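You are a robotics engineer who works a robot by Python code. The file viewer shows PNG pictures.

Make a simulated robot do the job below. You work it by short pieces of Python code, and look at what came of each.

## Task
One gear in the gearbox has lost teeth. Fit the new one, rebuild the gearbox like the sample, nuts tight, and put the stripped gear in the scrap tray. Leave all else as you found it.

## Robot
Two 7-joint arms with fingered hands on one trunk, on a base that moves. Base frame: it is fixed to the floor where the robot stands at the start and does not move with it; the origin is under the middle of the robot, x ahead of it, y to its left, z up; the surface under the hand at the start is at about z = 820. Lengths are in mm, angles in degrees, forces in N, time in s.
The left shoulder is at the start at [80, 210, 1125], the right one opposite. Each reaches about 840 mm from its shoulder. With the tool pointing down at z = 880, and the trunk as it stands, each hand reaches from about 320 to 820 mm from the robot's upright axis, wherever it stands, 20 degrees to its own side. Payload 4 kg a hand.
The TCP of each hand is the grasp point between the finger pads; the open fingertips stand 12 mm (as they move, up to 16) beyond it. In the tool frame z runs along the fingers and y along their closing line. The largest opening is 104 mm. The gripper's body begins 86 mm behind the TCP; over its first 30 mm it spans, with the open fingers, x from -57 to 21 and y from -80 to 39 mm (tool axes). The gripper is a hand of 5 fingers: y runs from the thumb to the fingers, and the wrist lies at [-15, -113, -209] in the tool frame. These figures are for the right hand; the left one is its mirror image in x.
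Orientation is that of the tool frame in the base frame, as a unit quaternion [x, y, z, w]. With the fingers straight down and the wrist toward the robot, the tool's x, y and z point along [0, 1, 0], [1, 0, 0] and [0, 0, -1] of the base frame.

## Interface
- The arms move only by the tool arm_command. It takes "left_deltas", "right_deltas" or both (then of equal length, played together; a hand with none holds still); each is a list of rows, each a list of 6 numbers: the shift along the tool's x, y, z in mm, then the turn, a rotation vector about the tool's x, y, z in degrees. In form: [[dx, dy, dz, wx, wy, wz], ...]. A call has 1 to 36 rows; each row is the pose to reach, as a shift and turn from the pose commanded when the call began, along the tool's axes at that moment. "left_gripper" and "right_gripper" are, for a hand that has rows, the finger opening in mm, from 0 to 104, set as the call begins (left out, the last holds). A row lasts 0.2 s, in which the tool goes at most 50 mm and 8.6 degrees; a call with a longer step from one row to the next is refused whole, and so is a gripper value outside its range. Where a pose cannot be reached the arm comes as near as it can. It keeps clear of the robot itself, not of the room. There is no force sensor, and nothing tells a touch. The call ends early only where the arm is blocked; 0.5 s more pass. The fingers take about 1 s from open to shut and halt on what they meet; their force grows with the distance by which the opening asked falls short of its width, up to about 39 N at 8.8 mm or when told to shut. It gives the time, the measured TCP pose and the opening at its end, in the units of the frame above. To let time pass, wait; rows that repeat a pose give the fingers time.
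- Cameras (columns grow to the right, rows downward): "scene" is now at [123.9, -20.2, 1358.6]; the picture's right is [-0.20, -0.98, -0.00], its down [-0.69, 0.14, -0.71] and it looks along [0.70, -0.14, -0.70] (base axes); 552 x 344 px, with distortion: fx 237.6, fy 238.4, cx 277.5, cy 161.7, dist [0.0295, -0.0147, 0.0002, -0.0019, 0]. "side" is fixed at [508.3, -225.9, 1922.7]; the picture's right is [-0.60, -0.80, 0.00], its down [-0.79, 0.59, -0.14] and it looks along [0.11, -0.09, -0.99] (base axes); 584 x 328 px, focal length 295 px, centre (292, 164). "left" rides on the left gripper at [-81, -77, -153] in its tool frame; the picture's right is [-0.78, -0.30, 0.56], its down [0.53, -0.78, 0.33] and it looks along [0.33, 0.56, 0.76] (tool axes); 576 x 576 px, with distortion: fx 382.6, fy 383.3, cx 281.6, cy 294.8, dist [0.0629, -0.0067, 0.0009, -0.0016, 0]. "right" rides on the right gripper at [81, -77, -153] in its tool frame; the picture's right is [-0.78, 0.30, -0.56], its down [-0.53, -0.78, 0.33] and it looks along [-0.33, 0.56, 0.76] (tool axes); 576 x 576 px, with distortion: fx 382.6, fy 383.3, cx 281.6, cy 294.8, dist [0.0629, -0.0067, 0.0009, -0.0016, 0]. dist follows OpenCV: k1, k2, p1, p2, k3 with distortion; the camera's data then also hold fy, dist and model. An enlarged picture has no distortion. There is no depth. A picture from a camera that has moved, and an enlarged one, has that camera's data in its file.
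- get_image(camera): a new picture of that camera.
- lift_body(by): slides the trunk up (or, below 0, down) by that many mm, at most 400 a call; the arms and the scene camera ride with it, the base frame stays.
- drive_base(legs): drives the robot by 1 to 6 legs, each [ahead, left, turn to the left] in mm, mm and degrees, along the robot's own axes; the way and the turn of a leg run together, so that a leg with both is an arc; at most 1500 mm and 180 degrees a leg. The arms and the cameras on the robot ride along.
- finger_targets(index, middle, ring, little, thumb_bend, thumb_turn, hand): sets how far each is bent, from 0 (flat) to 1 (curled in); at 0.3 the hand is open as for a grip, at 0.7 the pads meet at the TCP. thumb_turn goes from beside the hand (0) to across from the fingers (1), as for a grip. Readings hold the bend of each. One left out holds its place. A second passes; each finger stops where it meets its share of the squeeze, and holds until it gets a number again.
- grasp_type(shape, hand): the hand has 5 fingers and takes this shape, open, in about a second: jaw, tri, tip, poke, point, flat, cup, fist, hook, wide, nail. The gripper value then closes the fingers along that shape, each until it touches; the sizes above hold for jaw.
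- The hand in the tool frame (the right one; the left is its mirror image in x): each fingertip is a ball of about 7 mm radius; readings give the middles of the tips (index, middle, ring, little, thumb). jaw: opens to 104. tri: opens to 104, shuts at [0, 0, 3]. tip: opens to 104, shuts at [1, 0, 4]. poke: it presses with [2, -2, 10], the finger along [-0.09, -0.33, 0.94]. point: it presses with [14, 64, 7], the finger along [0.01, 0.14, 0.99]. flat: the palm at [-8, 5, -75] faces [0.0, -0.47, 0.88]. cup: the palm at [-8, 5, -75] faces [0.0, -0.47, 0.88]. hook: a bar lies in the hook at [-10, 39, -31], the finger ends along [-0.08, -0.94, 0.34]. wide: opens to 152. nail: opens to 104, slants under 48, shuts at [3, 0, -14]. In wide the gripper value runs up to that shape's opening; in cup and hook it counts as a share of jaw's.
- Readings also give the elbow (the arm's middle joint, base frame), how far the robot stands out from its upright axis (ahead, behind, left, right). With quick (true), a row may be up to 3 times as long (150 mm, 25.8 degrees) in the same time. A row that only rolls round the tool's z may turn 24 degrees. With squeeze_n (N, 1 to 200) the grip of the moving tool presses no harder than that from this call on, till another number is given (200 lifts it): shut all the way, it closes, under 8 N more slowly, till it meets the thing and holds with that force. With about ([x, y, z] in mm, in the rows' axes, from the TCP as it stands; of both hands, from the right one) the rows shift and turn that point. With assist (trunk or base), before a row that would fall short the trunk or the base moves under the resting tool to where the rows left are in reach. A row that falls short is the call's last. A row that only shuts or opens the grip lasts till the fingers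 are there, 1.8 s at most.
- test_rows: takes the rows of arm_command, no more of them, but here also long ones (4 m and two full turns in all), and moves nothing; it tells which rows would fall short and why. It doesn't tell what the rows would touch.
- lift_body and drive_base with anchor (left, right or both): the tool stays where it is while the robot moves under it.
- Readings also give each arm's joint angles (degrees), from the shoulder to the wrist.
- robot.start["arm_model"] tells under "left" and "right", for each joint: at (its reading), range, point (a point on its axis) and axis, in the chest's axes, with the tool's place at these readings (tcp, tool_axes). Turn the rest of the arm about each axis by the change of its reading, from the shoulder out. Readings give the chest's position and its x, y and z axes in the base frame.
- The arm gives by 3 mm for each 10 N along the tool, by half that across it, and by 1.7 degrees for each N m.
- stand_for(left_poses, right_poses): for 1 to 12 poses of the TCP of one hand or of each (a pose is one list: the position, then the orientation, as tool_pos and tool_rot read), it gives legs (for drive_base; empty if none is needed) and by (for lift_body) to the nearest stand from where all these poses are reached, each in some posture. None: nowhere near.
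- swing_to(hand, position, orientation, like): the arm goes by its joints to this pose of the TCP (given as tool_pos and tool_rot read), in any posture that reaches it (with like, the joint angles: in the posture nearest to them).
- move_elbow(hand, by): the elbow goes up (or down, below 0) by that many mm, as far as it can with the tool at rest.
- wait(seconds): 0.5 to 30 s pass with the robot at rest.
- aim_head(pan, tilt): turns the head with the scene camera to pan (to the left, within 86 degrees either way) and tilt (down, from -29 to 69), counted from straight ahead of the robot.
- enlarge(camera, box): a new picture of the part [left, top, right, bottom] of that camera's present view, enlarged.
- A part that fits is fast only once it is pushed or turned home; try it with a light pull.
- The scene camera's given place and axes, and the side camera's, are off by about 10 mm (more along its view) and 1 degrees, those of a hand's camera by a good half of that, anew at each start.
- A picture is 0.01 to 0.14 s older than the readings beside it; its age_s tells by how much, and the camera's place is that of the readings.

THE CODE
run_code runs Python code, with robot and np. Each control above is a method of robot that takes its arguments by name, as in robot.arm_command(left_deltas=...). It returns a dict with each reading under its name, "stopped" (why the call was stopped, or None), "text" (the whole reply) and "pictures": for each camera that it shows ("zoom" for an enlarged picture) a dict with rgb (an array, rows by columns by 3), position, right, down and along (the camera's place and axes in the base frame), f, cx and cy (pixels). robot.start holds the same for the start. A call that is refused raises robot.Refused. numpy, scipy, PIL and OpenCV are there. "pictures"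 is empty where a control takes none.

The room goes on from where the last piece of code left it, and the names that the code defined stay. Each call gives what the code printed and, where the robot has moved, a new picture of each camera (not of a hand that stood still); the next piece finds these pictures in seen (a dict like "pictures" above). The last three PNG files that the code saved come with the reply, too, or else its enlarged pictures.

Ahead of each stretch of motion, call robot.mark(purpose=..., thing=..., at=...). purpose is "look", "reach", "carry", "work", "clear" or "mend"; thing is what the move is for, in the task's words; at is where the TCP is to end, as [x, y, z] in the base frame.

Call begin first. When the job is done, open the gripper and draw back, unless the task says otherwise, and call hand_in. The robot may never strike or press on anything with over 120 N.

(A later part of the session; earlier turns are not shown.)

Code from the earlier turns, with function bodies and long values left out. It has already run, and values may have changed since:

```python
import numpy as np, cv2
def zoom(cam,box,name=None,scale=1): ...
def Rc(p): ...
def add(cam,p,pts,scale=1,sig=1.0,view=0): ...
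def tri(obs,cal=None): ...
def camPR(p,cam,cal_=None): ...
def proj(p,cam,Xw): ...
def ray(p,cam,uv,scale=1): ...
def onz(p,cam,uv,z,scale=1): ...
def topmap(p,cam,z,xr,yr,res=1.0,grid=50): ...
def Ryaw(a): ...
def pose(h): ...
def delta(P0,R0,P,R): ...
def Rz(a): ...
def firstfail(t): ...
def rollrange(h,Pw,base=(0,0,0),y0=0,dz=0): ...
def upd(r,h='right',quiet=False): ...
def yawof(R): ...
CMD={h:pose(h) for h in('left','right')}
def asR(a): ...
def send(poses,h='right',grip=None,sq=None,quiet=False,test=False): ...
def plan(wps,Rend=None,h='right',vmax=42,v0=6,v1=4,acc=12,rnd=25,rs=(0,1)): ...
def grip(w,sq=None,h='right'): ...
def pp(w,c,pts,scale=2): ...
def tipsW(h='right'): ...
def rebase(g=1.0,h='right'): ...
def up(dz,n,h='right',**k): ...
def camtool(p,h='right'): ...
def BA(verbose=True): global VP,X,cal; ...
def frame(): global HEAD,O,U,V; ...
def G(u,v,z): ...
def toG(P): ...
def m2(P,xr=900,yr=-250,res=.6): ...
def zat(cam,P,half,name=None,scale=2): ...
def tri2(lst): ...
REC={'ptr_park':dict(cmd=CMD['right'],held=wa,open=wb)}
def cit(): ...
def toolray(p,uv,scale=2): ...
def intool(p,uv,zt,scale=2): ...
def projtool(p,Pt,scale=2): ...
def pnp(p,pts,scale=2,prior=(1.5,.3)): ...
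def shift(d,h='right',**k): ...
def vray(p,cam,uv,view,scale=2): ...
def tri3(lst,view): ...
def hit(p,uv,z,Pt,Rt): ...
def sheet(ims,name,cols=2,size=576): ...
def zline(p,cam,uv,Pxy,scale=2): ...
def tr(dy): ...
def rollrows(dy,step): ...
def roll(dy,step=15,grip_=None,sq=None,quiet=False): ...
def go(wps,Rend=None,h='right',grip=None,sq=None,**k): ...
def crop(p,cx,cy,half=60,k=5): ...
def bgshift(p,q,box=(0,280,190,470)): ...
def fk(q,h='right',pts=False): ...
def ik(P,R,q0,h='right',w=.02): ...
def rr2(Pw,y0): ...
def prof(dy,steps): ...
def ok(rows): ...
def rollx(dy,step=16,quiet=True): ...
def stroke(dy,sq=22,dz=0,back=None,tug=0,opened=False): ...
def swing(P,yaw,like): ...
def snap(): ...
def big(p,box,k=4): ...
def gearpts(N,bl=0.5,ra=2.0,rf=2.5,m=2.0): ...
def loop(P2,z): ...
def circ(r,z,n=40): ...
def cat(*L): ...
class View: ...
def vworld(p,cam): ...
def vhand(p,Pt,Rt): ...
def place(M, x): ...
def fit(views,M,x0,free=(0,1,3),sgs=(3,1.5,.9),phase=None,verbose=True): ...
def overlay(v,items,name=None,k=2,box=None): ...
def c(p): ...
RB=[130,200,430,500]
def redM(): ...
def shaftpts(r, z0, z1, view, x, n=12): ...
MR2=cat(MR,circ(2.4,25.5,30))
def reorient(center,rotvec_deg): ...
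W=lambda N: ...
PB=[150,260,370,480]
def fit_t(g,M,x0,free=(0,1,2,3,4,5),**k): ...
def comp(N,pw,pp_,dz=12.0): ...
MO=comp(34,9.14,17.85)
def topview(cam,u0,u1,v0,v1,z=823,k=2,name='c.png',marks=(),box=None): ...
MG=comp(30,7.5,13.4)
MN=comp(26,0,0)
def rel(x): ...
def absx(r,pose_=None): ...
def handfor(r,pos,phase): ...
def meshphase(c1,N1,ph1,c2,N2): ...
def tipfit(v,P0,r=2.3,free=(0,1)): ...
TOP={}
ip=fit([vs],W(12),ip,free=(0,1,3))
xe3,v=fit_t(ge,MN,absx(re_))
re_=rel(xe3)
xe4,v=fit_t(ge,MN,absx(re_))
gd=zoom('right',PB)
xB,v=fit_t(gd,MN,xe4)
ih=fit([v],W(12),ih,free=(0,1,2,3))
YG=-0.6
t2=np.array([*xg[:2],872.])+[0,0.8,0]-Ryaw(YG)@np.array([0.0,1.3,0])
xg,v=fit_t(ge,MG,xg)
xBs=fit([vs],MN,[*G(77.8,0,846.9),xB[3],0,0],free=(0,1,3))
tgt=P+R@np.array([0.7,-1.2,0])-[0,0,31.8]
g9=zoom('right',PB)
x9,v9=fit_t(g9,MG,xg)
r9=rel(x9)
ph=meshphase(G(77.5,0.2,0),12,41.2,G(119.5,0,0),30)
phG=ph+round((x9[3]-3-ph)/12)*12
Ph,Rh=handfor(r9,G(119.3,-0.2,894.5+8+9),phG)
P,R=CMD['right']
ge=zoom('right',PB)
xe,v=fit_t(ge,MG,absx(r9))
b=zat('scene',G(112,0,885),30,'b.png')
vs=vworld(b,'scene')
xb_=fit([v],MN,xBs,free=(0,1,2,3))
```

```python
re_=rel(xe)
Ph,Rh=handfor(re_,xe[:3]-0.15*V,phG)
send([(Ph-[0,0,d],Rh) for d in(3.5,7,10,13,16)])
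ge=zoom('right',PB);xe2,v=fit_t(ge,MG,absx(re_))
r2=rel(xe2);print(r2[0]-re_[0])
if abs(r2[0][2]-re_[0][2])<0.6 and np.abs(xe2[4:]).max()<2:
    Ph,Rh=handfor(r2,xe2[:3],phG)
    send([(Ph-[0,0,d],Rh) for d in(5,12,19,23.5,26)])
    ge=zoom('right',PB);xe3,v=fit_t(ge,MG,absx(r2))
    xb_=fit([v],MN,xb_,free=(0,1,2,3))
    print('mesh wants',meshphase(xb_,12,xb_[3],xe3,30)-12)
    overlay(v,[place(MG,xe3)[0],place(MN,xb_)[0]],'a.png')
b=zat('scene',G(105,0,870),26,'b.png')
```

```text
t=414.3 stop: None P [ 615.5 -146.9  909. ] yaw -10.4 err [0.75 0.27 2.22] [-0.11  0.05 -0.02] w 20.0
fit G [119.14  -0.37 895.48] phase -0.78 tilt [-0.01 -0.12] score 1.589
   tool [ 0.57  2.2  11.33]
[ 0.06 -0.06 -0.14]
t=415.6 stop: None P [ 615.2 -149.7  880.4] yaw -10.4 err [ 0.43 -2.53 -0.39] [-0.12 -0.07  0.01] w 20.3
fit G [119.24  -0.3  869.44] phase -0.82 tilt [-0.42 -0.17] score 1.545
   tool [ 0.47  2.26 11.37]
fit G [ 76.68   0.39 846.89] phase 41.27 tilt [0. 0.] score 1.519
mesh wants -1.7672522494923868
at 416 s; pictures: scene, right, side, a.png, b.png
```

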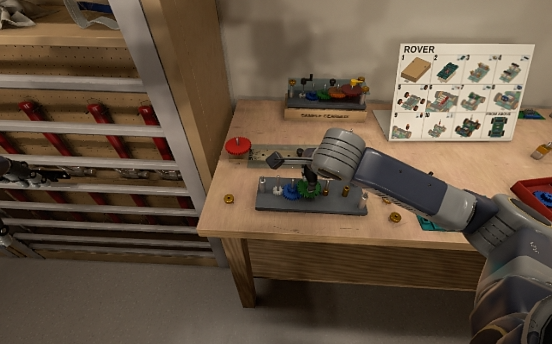

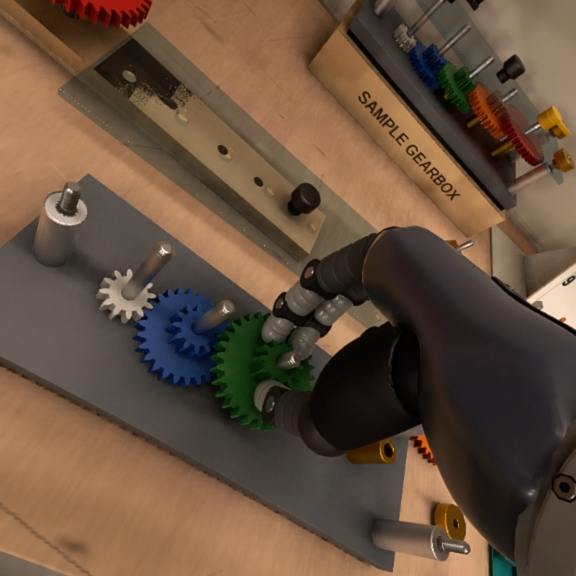

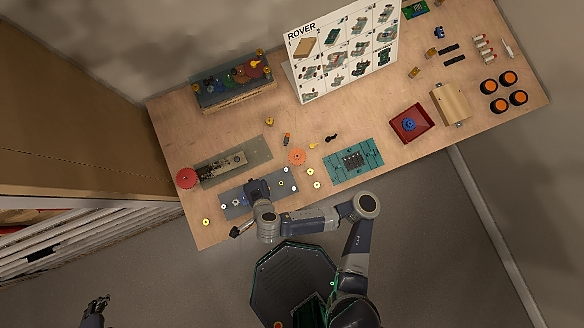

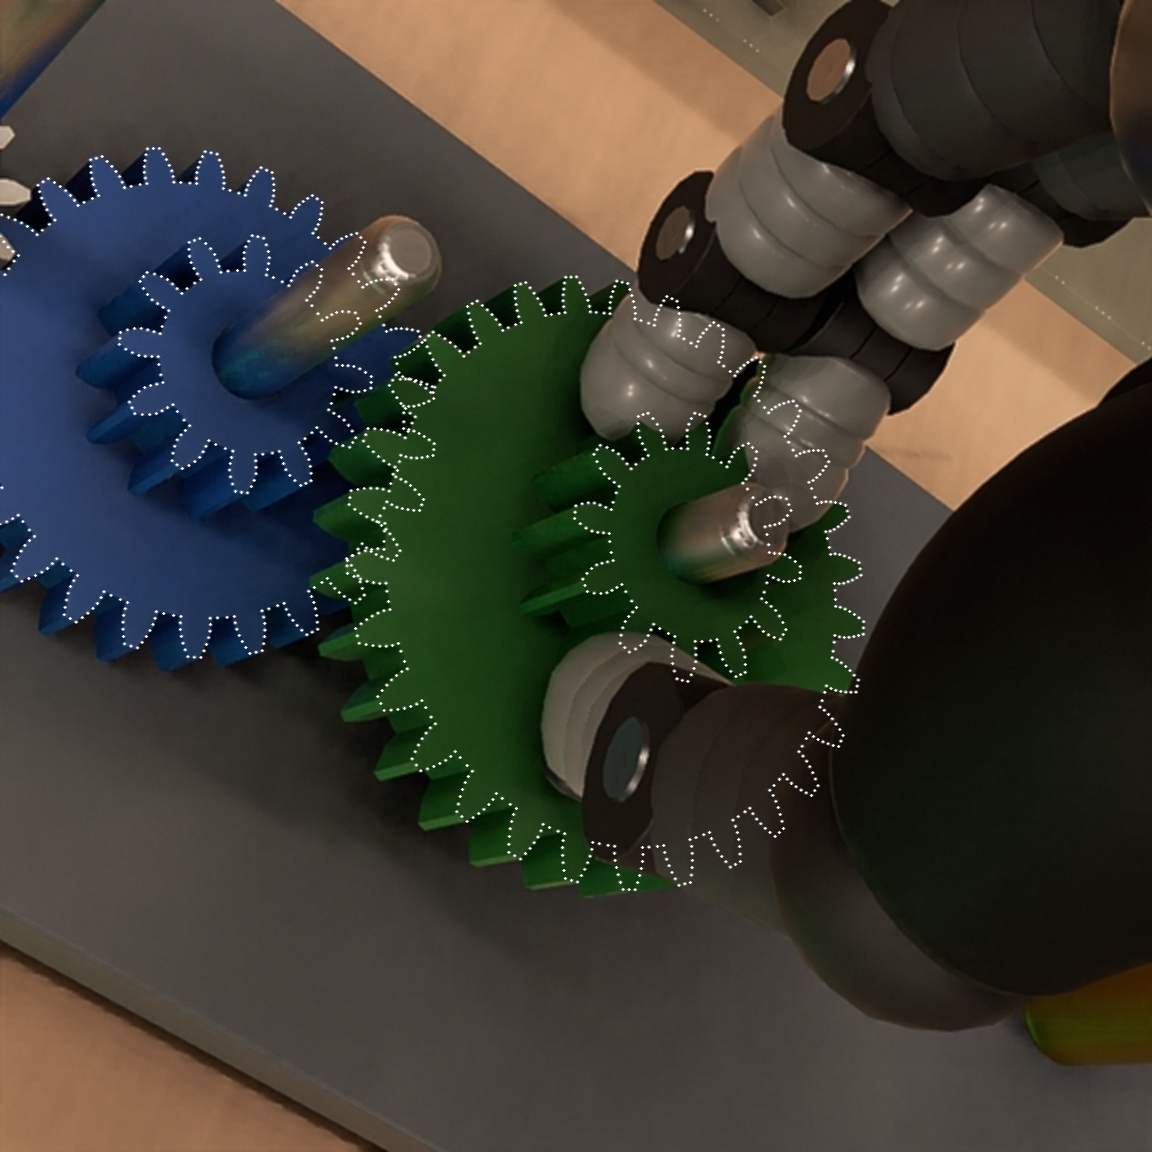

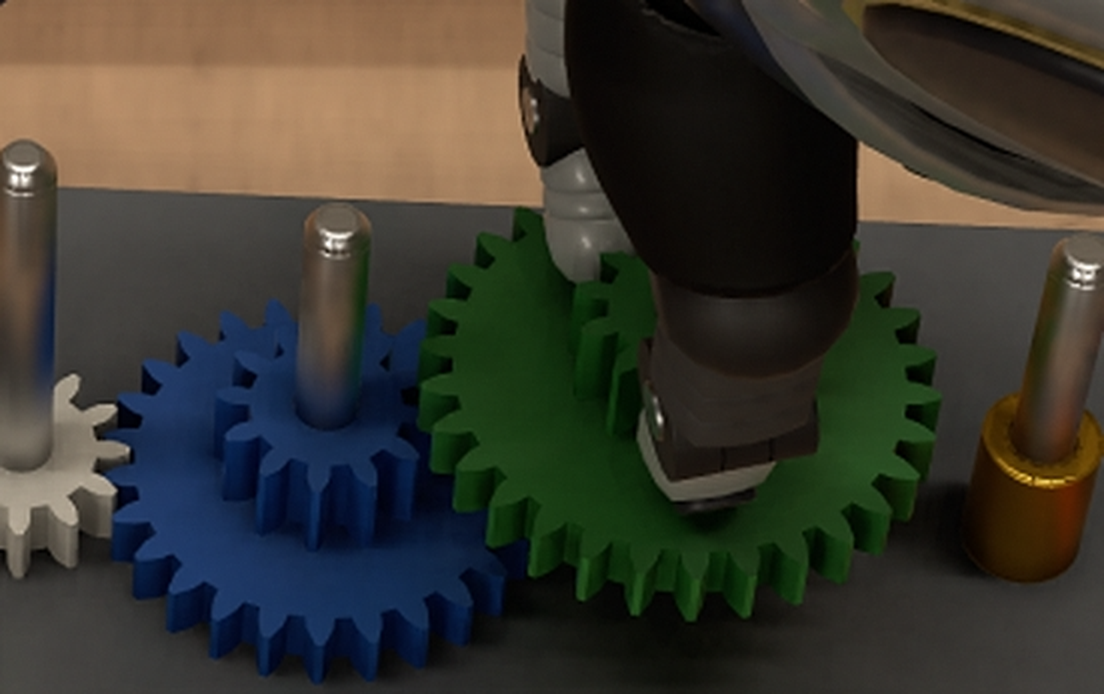

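```python
re_=rel(xe3)
Ph,Rh=handfor(re_,xe3[:3],-1.7)
send([(Ph-[0,0,d],Rh) for d in(1,3,5.5,8.5,11.2,12.4)])
ge=zoom('right',PB);xe4,v=fit_t(ge,MG,absx(re_))
r4=rel(xe4)
overlay(v,[place(MG,xe4)[0]],'b.png')
if abs(r4[0][2]-re_[0][2])<0.8 and np.abs(xe4[4:]).max()<2.5:
    P,R=CMD['right']
    robot.mark(purpose='clear',thing='green gear',at=[float(x) for x in P+[0,0,55]])
    send([CMD['right']],grip=40,quiet=True)
    gd=zoom('right',PB);xG,v=fit_t(gd,MG,xe4)
    REC['green_set']=dict(cmd=CMD['right'],x=xG)
    xo=REC['or_park']['x'];YO=xo[3]+8.71-15-30;print(YO)
    t2=np.array([*xo[:2],872.])+[0,0.8,0]-Ryaw(YO)@np.array([0.2,1.5,0])
    robot.mark(purpose='reach',thing='orange gear',at=[float(x) for x in t2-[0,0,32]])
    go([[P[0],P[1],924],[t2[0],t2[1],924],t2],YO,v0=6,acc=10,rnd=20,rs=(.25,.85))
    ge=zoom('right',PB)
    xo,v=fit_t(ge,MO,xo)
    overlay(v,[place(MO,xo)[0]],'a.png')
    b=zat('scene',G(125,0,862),36,'c.png');vs=vworld(b,'scene')
    xGs=fit([vs],MG,[*G(119.5,0,856.9),xG[3],0,0],free=(0,1,3));xBs=fit([vs],MN,xBs,free=(0,1,3))
    for k in 'IBGO': print(k,toG(tipfit(vs,TOP[k])))
```

```text
t=417.1 stop: None P [ 615.8 -149.6  867.8] yaw -11.4 err [ 0.99 -2.38 -0.6 ] [-0.    0.19 -0.08] w 20.4
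fit G [119.4   -0.24 857.06] phase -1.56 tilt [-0.86 -0.1 ] score 1.541
   tool [ 0.31  2.32 11.35]
fit G [119.51   0.12 856.29] phase -0.79 tilt [ 0.1  -0.32] score 1.656
   tool [ 0.18  2.67 12.13]
-25.028012727480153
t=421.2 stop: None P [ 641.6 -352.   872.1] yaw -24.9 err [ 1.76 -1.27  0.1 ] [0.29 0.18 0.12] w 41.5
fit G [310.98  72.99 828.8 ] phase 11.24 tilt [-0.  -0.3] score 2.071
   tool [ 0.11  1.26 43.2 ]
fit G [119.56   0.15 856.9 ] phase -0.96 tilt [0. 0.] score 2.346
fit G [ 77.3    0.55 846.9 ] phase 41.25 tilt [0. 0.] score 1.970
I [ 39.64   0.76 903.  ]
B [ 76.6   -4.11 894.5 ]
G [118.78  -2.98 894.5 ]
O [165.     0.08 894.5 ]
at 421 s; pictures: scene, right, side, b.png, a.png, c.png
```

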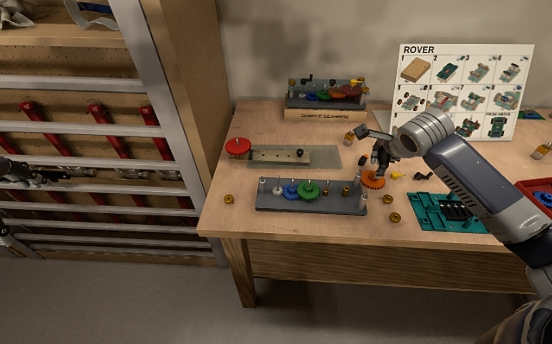

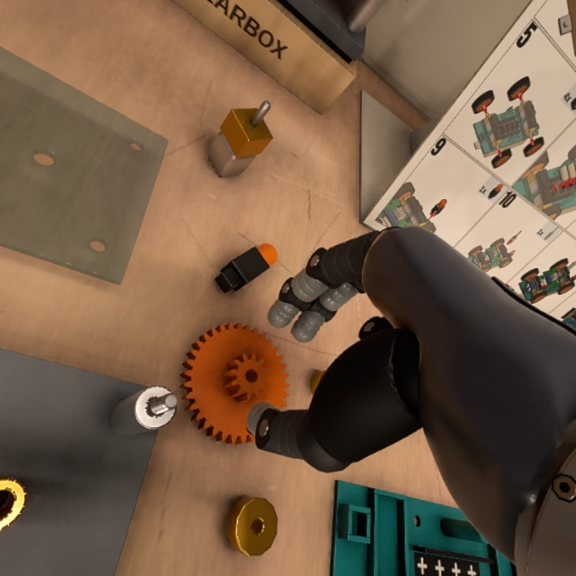

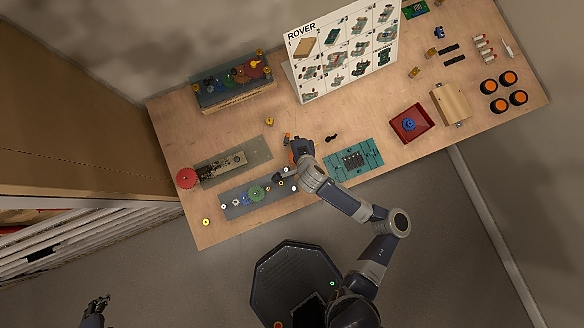

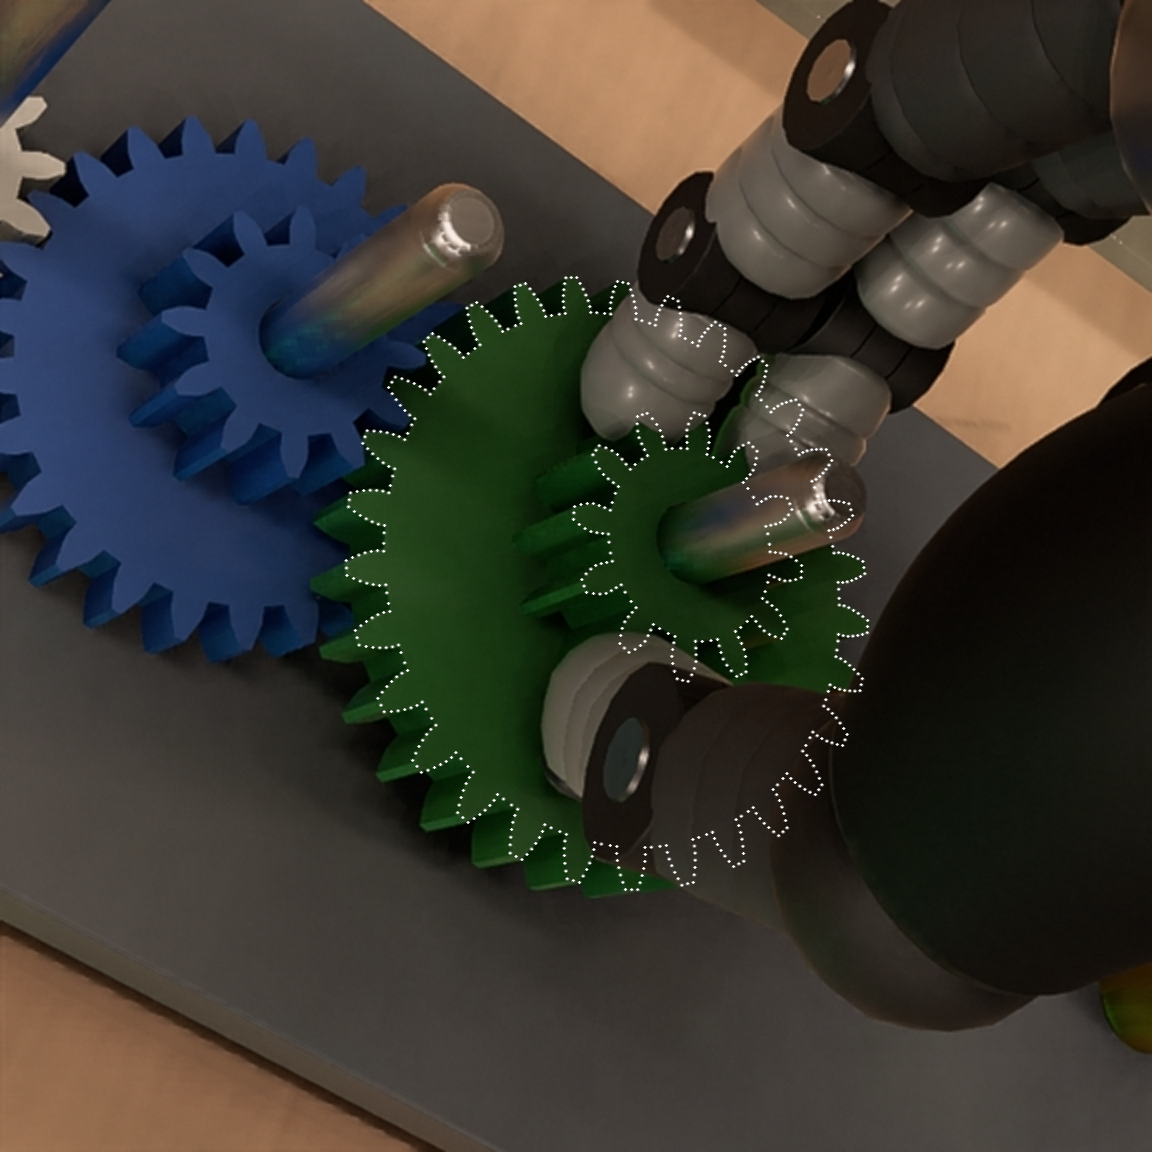

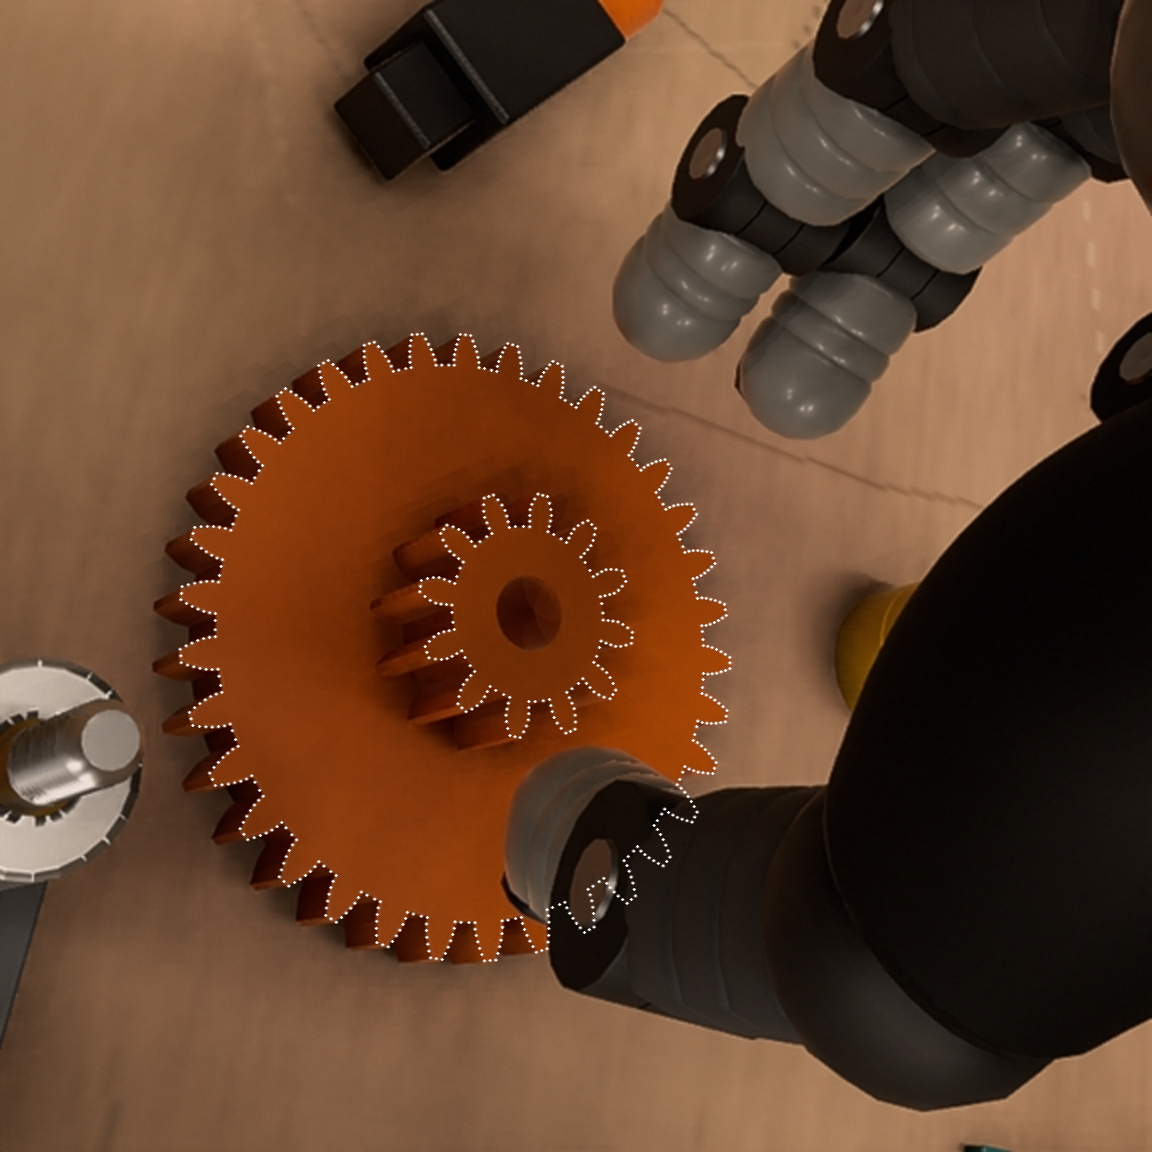

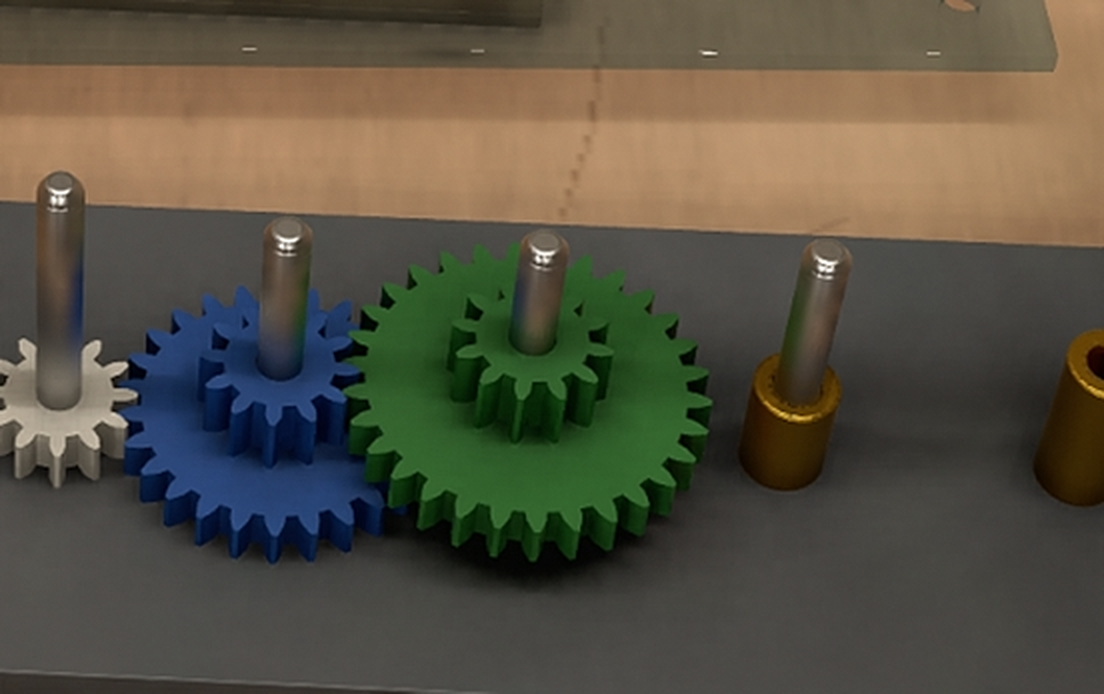

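```python
P,R=CMD['right']
tgt=P+R@np.array([0.0,-0.4,0])-[0,0,31.6]
robot.mark(purpose='reach',thing='orange gear',at=[float(x) for x in tgt])
go([tgt],None,v0=6,v1=3,acc=7)
grip(10,15)
g9=zoom('right',PB);x9,v9=fit_t(g9,MO,xo)
r9=rel(x9)
ph=meshphase(G(119.55,0.1,0),12,4.94,G(165.5,0,0),34);print('wanted',ph)
pO=360/34
phO=ph+round((x9[3]+13-ph)/pO)*pO;print(phO)
Ph,Rh=handfor(r9,G(165.2,-0.2,894.5+8+9),phO);print(Ph,yawof(Rh))
P,R=CMD['right']
robot.mark(purpose='carry',thing='orange gear',at=[float(x) for x in Ph-[0,0,44]])
go([[P[0],P[1],934],[Ph[0],Ph[1],932],Ph],Rh,v0=5,acc=9,rnd=20,rs=(.3,.85),vmax=38)
ge=zoom('right',PB);xe,v=fit_t(ge,MO,absx(r9))
b=zat('scene',G(160,0,885),32,'b.png');vs=vworld(b,'scene')
xs=fit([vs],W(34),xe,free=(0,1,3))
xg_=fit([v],MG,xGs,free=(0,1,2,3))
overlay(v,[place(MO,xe)[0],place(MG,xg_)[0]],'a.png')
print('green by scene',toG(xGs[:3]))
```

```text
t=423.1 stop: None P [ 641.2 -352.8  839.7] yaw -24.9 err [ 1.72 -2.24 -0.7 ] [0.13 0.22 0.12] w 41.5
t=424.4 stop: None P [ 641.2 -352.3  840.1] yaw -24.7 err [ 1.72 -1.74 -0.3 ] [0.29 0.18 0.28] w 20.4
 tips [8.5, 16.1, 4.2] [-9.4, 16.3, 3.7] [0.1, -17.0, 2.1]
fit G [310.97  73.66 829.02] phase 10.22 tilt [-0.    0.38] score 1.638
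   tool [ 0.24  2.32 11.38]
wanted 10.57055156257517
21.158786856692817
[ 603.6  -191.53  922.87] -14.094179618259481
t=427.6 stop: None P [ 606.3 -193.7  923. ] yaw -14.0 err [ 2.7  -2.17  0.13] [0.32 0.24 0.13] w 20.1
fit G [165.25  -0.36 911.71] phase 21.70 tilt [-0.38  0.32] score 1.642
   tool [ 0.19  2.16 11.17]
fit G [165.66   0.77 911.71] phase 21.80 tilt [-0.38  0.32] score 1.793
fit G [119.5   -0.8  856.94] phase -1.01 tilt [0. 0.] score 1.325
green by scene [119.56   0.15 856.9 ]
at 428 s; pictures: scene, right, side, b.png, a.png
```

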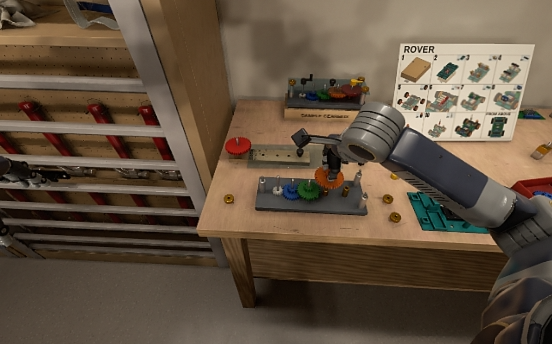

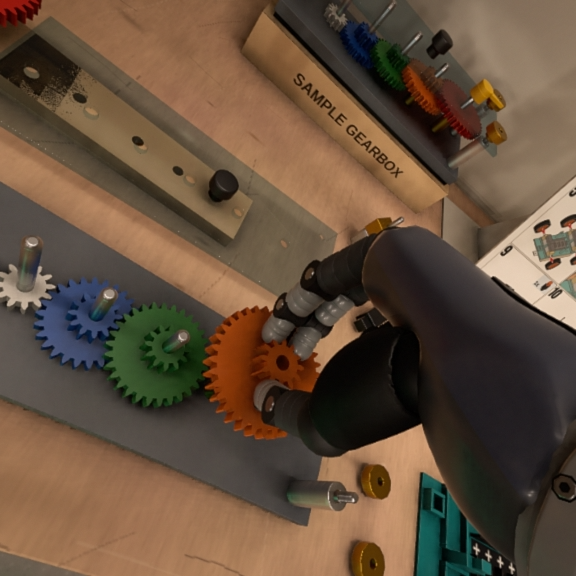

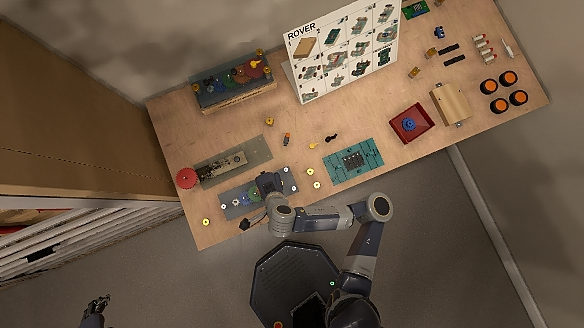

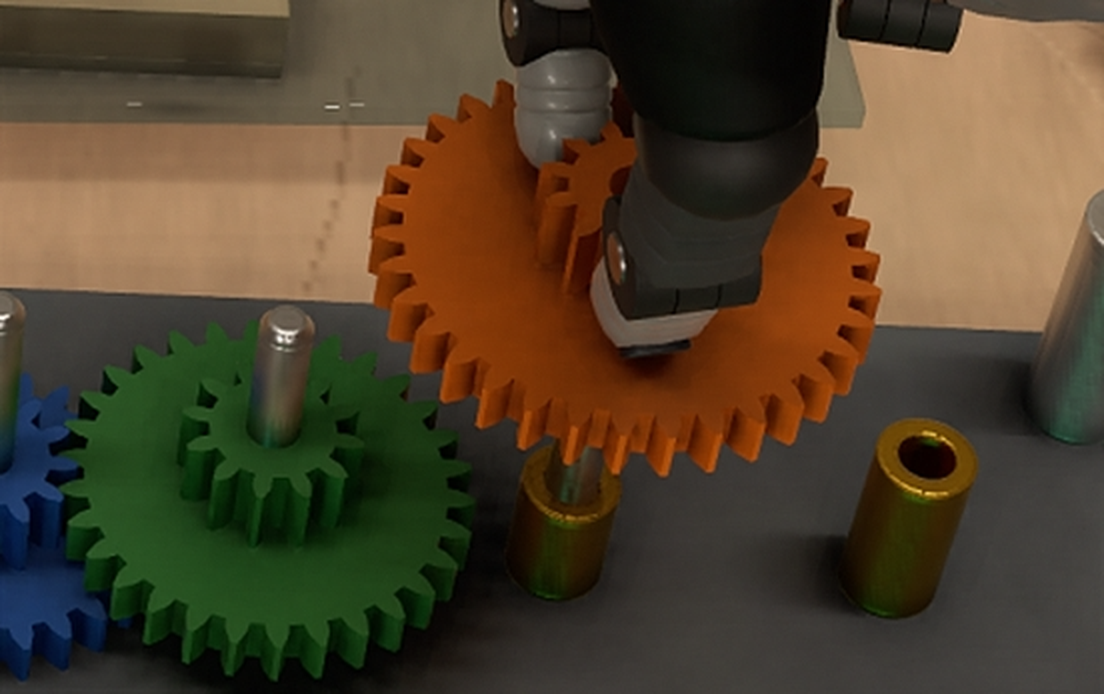

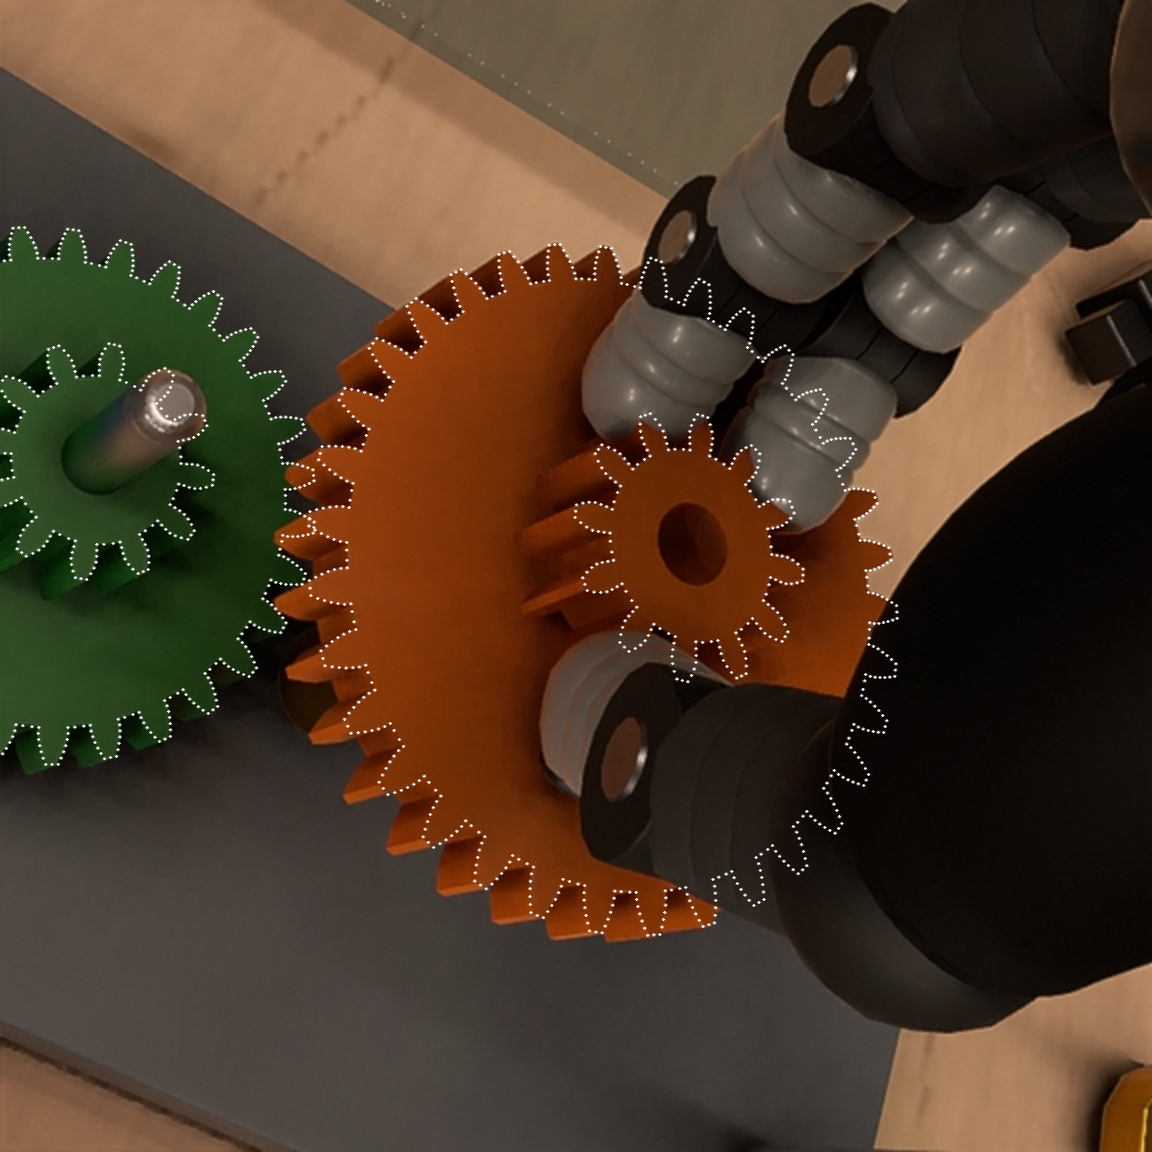

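```python
re_=rel(xe)
Ph,Rh=handfor(re_,xe[:3]-0.6*V-0.2*U,phO)
send([(Ph-[0,0,d],Rh) for d in(3.5,7,10,13,16)])
ge=zoom('right',PB);xe2,v=fit_t(ge,MO,absx(re_))
r2=rel(xe2);print(r2[0]-re_[0])
if abs(r2[0][2]-re_[0][2])<0.6 and np.abs(xe2[4:]).max()<2:
    Ph,Rh=handfor(r2,xe2[:3],phO)
    send([(Ph-[0,0,d],Rh) for d in(4,9,13.5,16.3)])
    ge=zoom('right',PB);xe3,v=fit_t(ge,MO,absx(r2))
    xg_=fit([v],MG,xg_,free=(0,1,2,3))
    want=meshphase(xg_,12,xg_[3]+5.9,xe3,34);want+=round((phO-want)/pO)*pO;print('mesh wants',want)
    overlay(v,[place(MO,xe3)[0],place(MG,xg_)[0]],'a.png')
b=zat('scene',G(150,0,875),28,'b.png')
```

```text
t=428.9 stop: None P [ 604.5 -192.9  907. ] yaw -14.4 err [ 1.49 -1.66  0.14] [-0.27  0.1   0.26] w 19.5
fit G [165.24  -0.89 895.5 ] phase 22.92 tilt [1.63 0.18] score 1.582
   tool [ 0.    2.23 11.38]
[-0.18  0.07  0.21]
t=430.0 stop: None P [ 604.9 -192.6  890.2] yaw -16.4 err [ 1.9  -1.75 -0.33] [ 0.23  0.24 -0.03] w 20.3
fit G [165.14  -1.05 879.48] phase 20.42 tilt [-1.23 -0.09] score 1.631
   tool [ 0.08  2.07 11.09]
fit G [119.76  -0.75 857.29] phase -0.93 tilt [0. 0.] score 1.285
mesh wants 20.798275141839046
at 430 s; pictures: scene, right, side, a.png, b.png
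```

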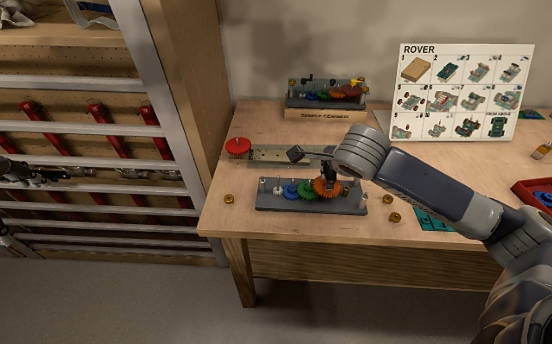

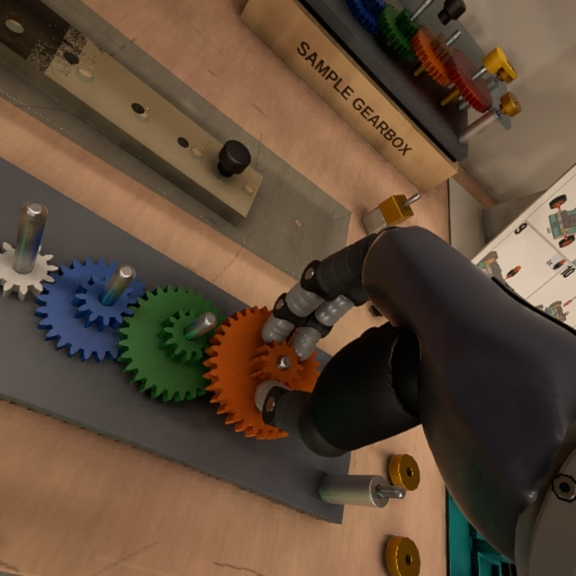

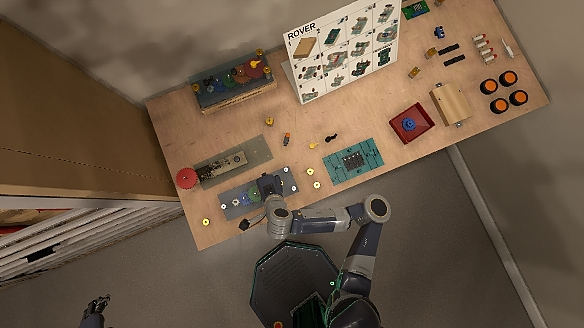

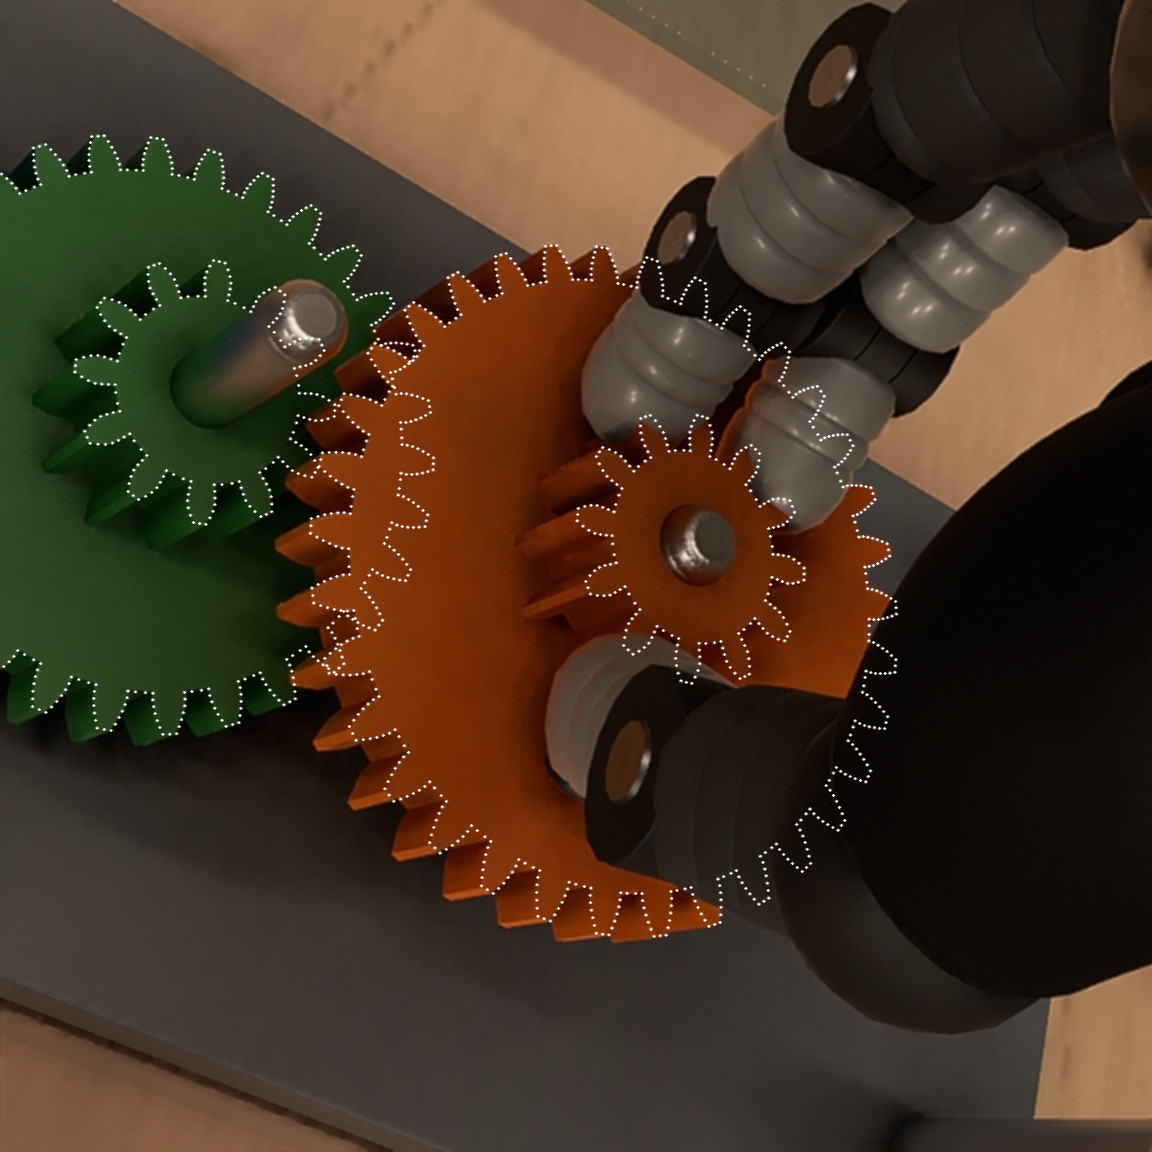

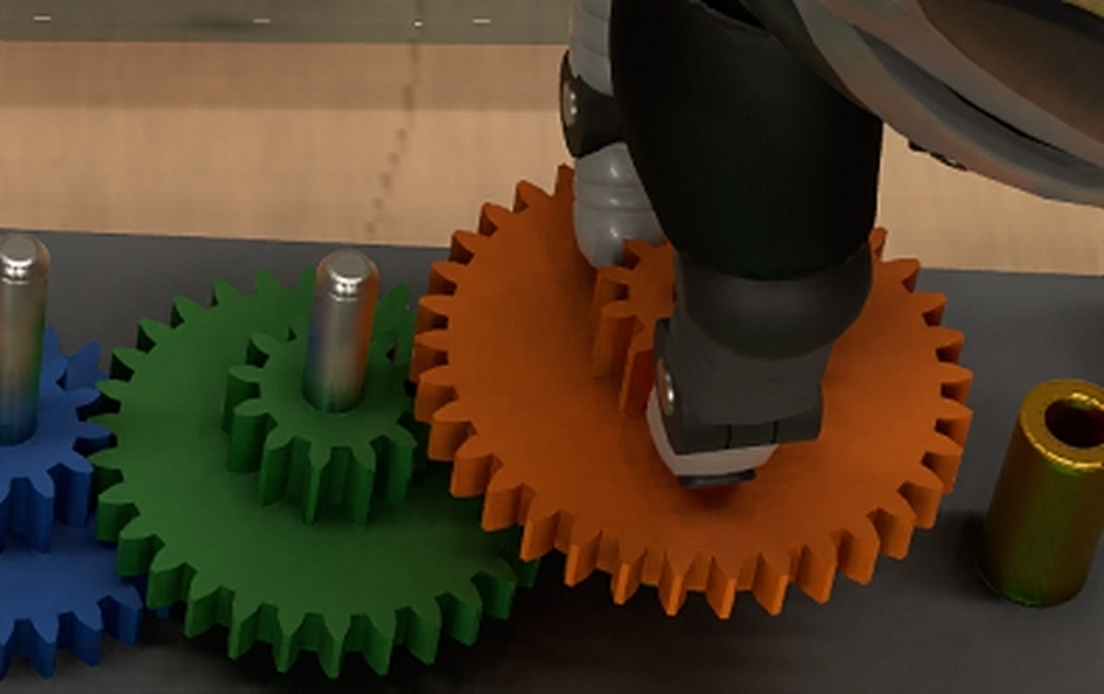

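```python
xx=xe3.copy();xx[4]*=.6
re_=rel(xx)
Ph,Rh=handfor(re_,xe3[:3]+0.5*U+0.15*V,20.8)
send([(Ph-[0,0,d],Rh) for d in(1,3,5.5,8.5,11.2,12.3)])
ge=zoom('right',PB);xe4,v=fit_t(ge,MO,absx(re_))
r4=rel(xe4)
overlay(v,[place(MO,xe4)[0]],'b.png')
if abs(r4[0][2]-re_[0][2])<0.8 and np.abs(xe4[4:]).max()<2.5:
    P,R=CMD['right']
    robot.mark(purpose='clear',thing='orange gear',at=[float(x) for x in P+[0,0,45]])
    send([CMD['right']],grip=40,quiet=True)
    gd=zoom('right',PB);xO,v=fit_t(gd,MO,xe4)
    REC['orange_set']=dict(cmd=CMD['right'],x=xO)
    Pr,Rr=REC['red_park']['cmd']
    t2=np.array([*Pr[:2],915.])
    go([[P[0],P[1],912]],Ryaw(yawof(R)),v0=6,v1=20,acc=10)
    robot.mark(purpose='reach',thing='red output gear',at=[float(x) for x in Pr])
    go([[P[0]+12,P[1]+12,932],[t2[0]-5,t2[1]-5,932],t2],24.7,grip=98,v0=14,acc=10,rnd=20,rs=(.05,.85))
    ge=zoom('right',RB)
    xr,v=fit_t(ge,MR2,REC['red_park']['x'])
    overlay(v,[place(MR2,xr)[0]],'a.png')
    b=zat('scene',G(150,0,862),42,'c.png');vs=vworld(b,'scene')
    xOs=fit([vs],MO,[*G(165.5,0,866.9),xO[3],0,0],free=(0,1,3));xGs=fit([vs],MG,xGs,free=(0,1,3))
```

```text
t=431.6 stop: None P [ 605.2 -194.2  877. ] yaw -16.0 err [ 2.16 -2.67 -1.24] [-0.03  0.08  0.  ] w 20.4
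fit G [165.56  -0.9  867.18] phase 20.15 tilt [-0.93 -0.43] score 1.577
   tool [ 0.17  2.07 11.09]
fit G [165.48  -0.71 866.59] phase 20.95 tilt [ 0.25 -0.07] score 1.604
   tool [ 0.25  2.24 11.69]
t=434.2 stop: None P [ 604.3 -193.3  912.5] yaw -15.8 err [ 1.26 -1.77  0.5 ] [ 0.23 -0.11  0.16] w 40.4
t=436.7 stop: None P [807.6  16.8 915.4] yaw 24.6 err [ 1.24 -0.58  0.4 ] [-0.23  0.28 -0.11] w 96.0
fit G [-89.57 144.02 874.48] phase 2.96 tilt [ 0.33 -0.04] score 2.296
   tool [ 1.1   2.84 40.52]
fit G [165.71  -0.17 866.9 ] phase 20.89 tilt [0. 0.] score 2.517
fit G [119.62   0.07 856.9 ] phase -0.82 tilt [0. 0.] score 1.934
at 437 s; pictures: scene, right, side, b.png, a.png, c.png
```

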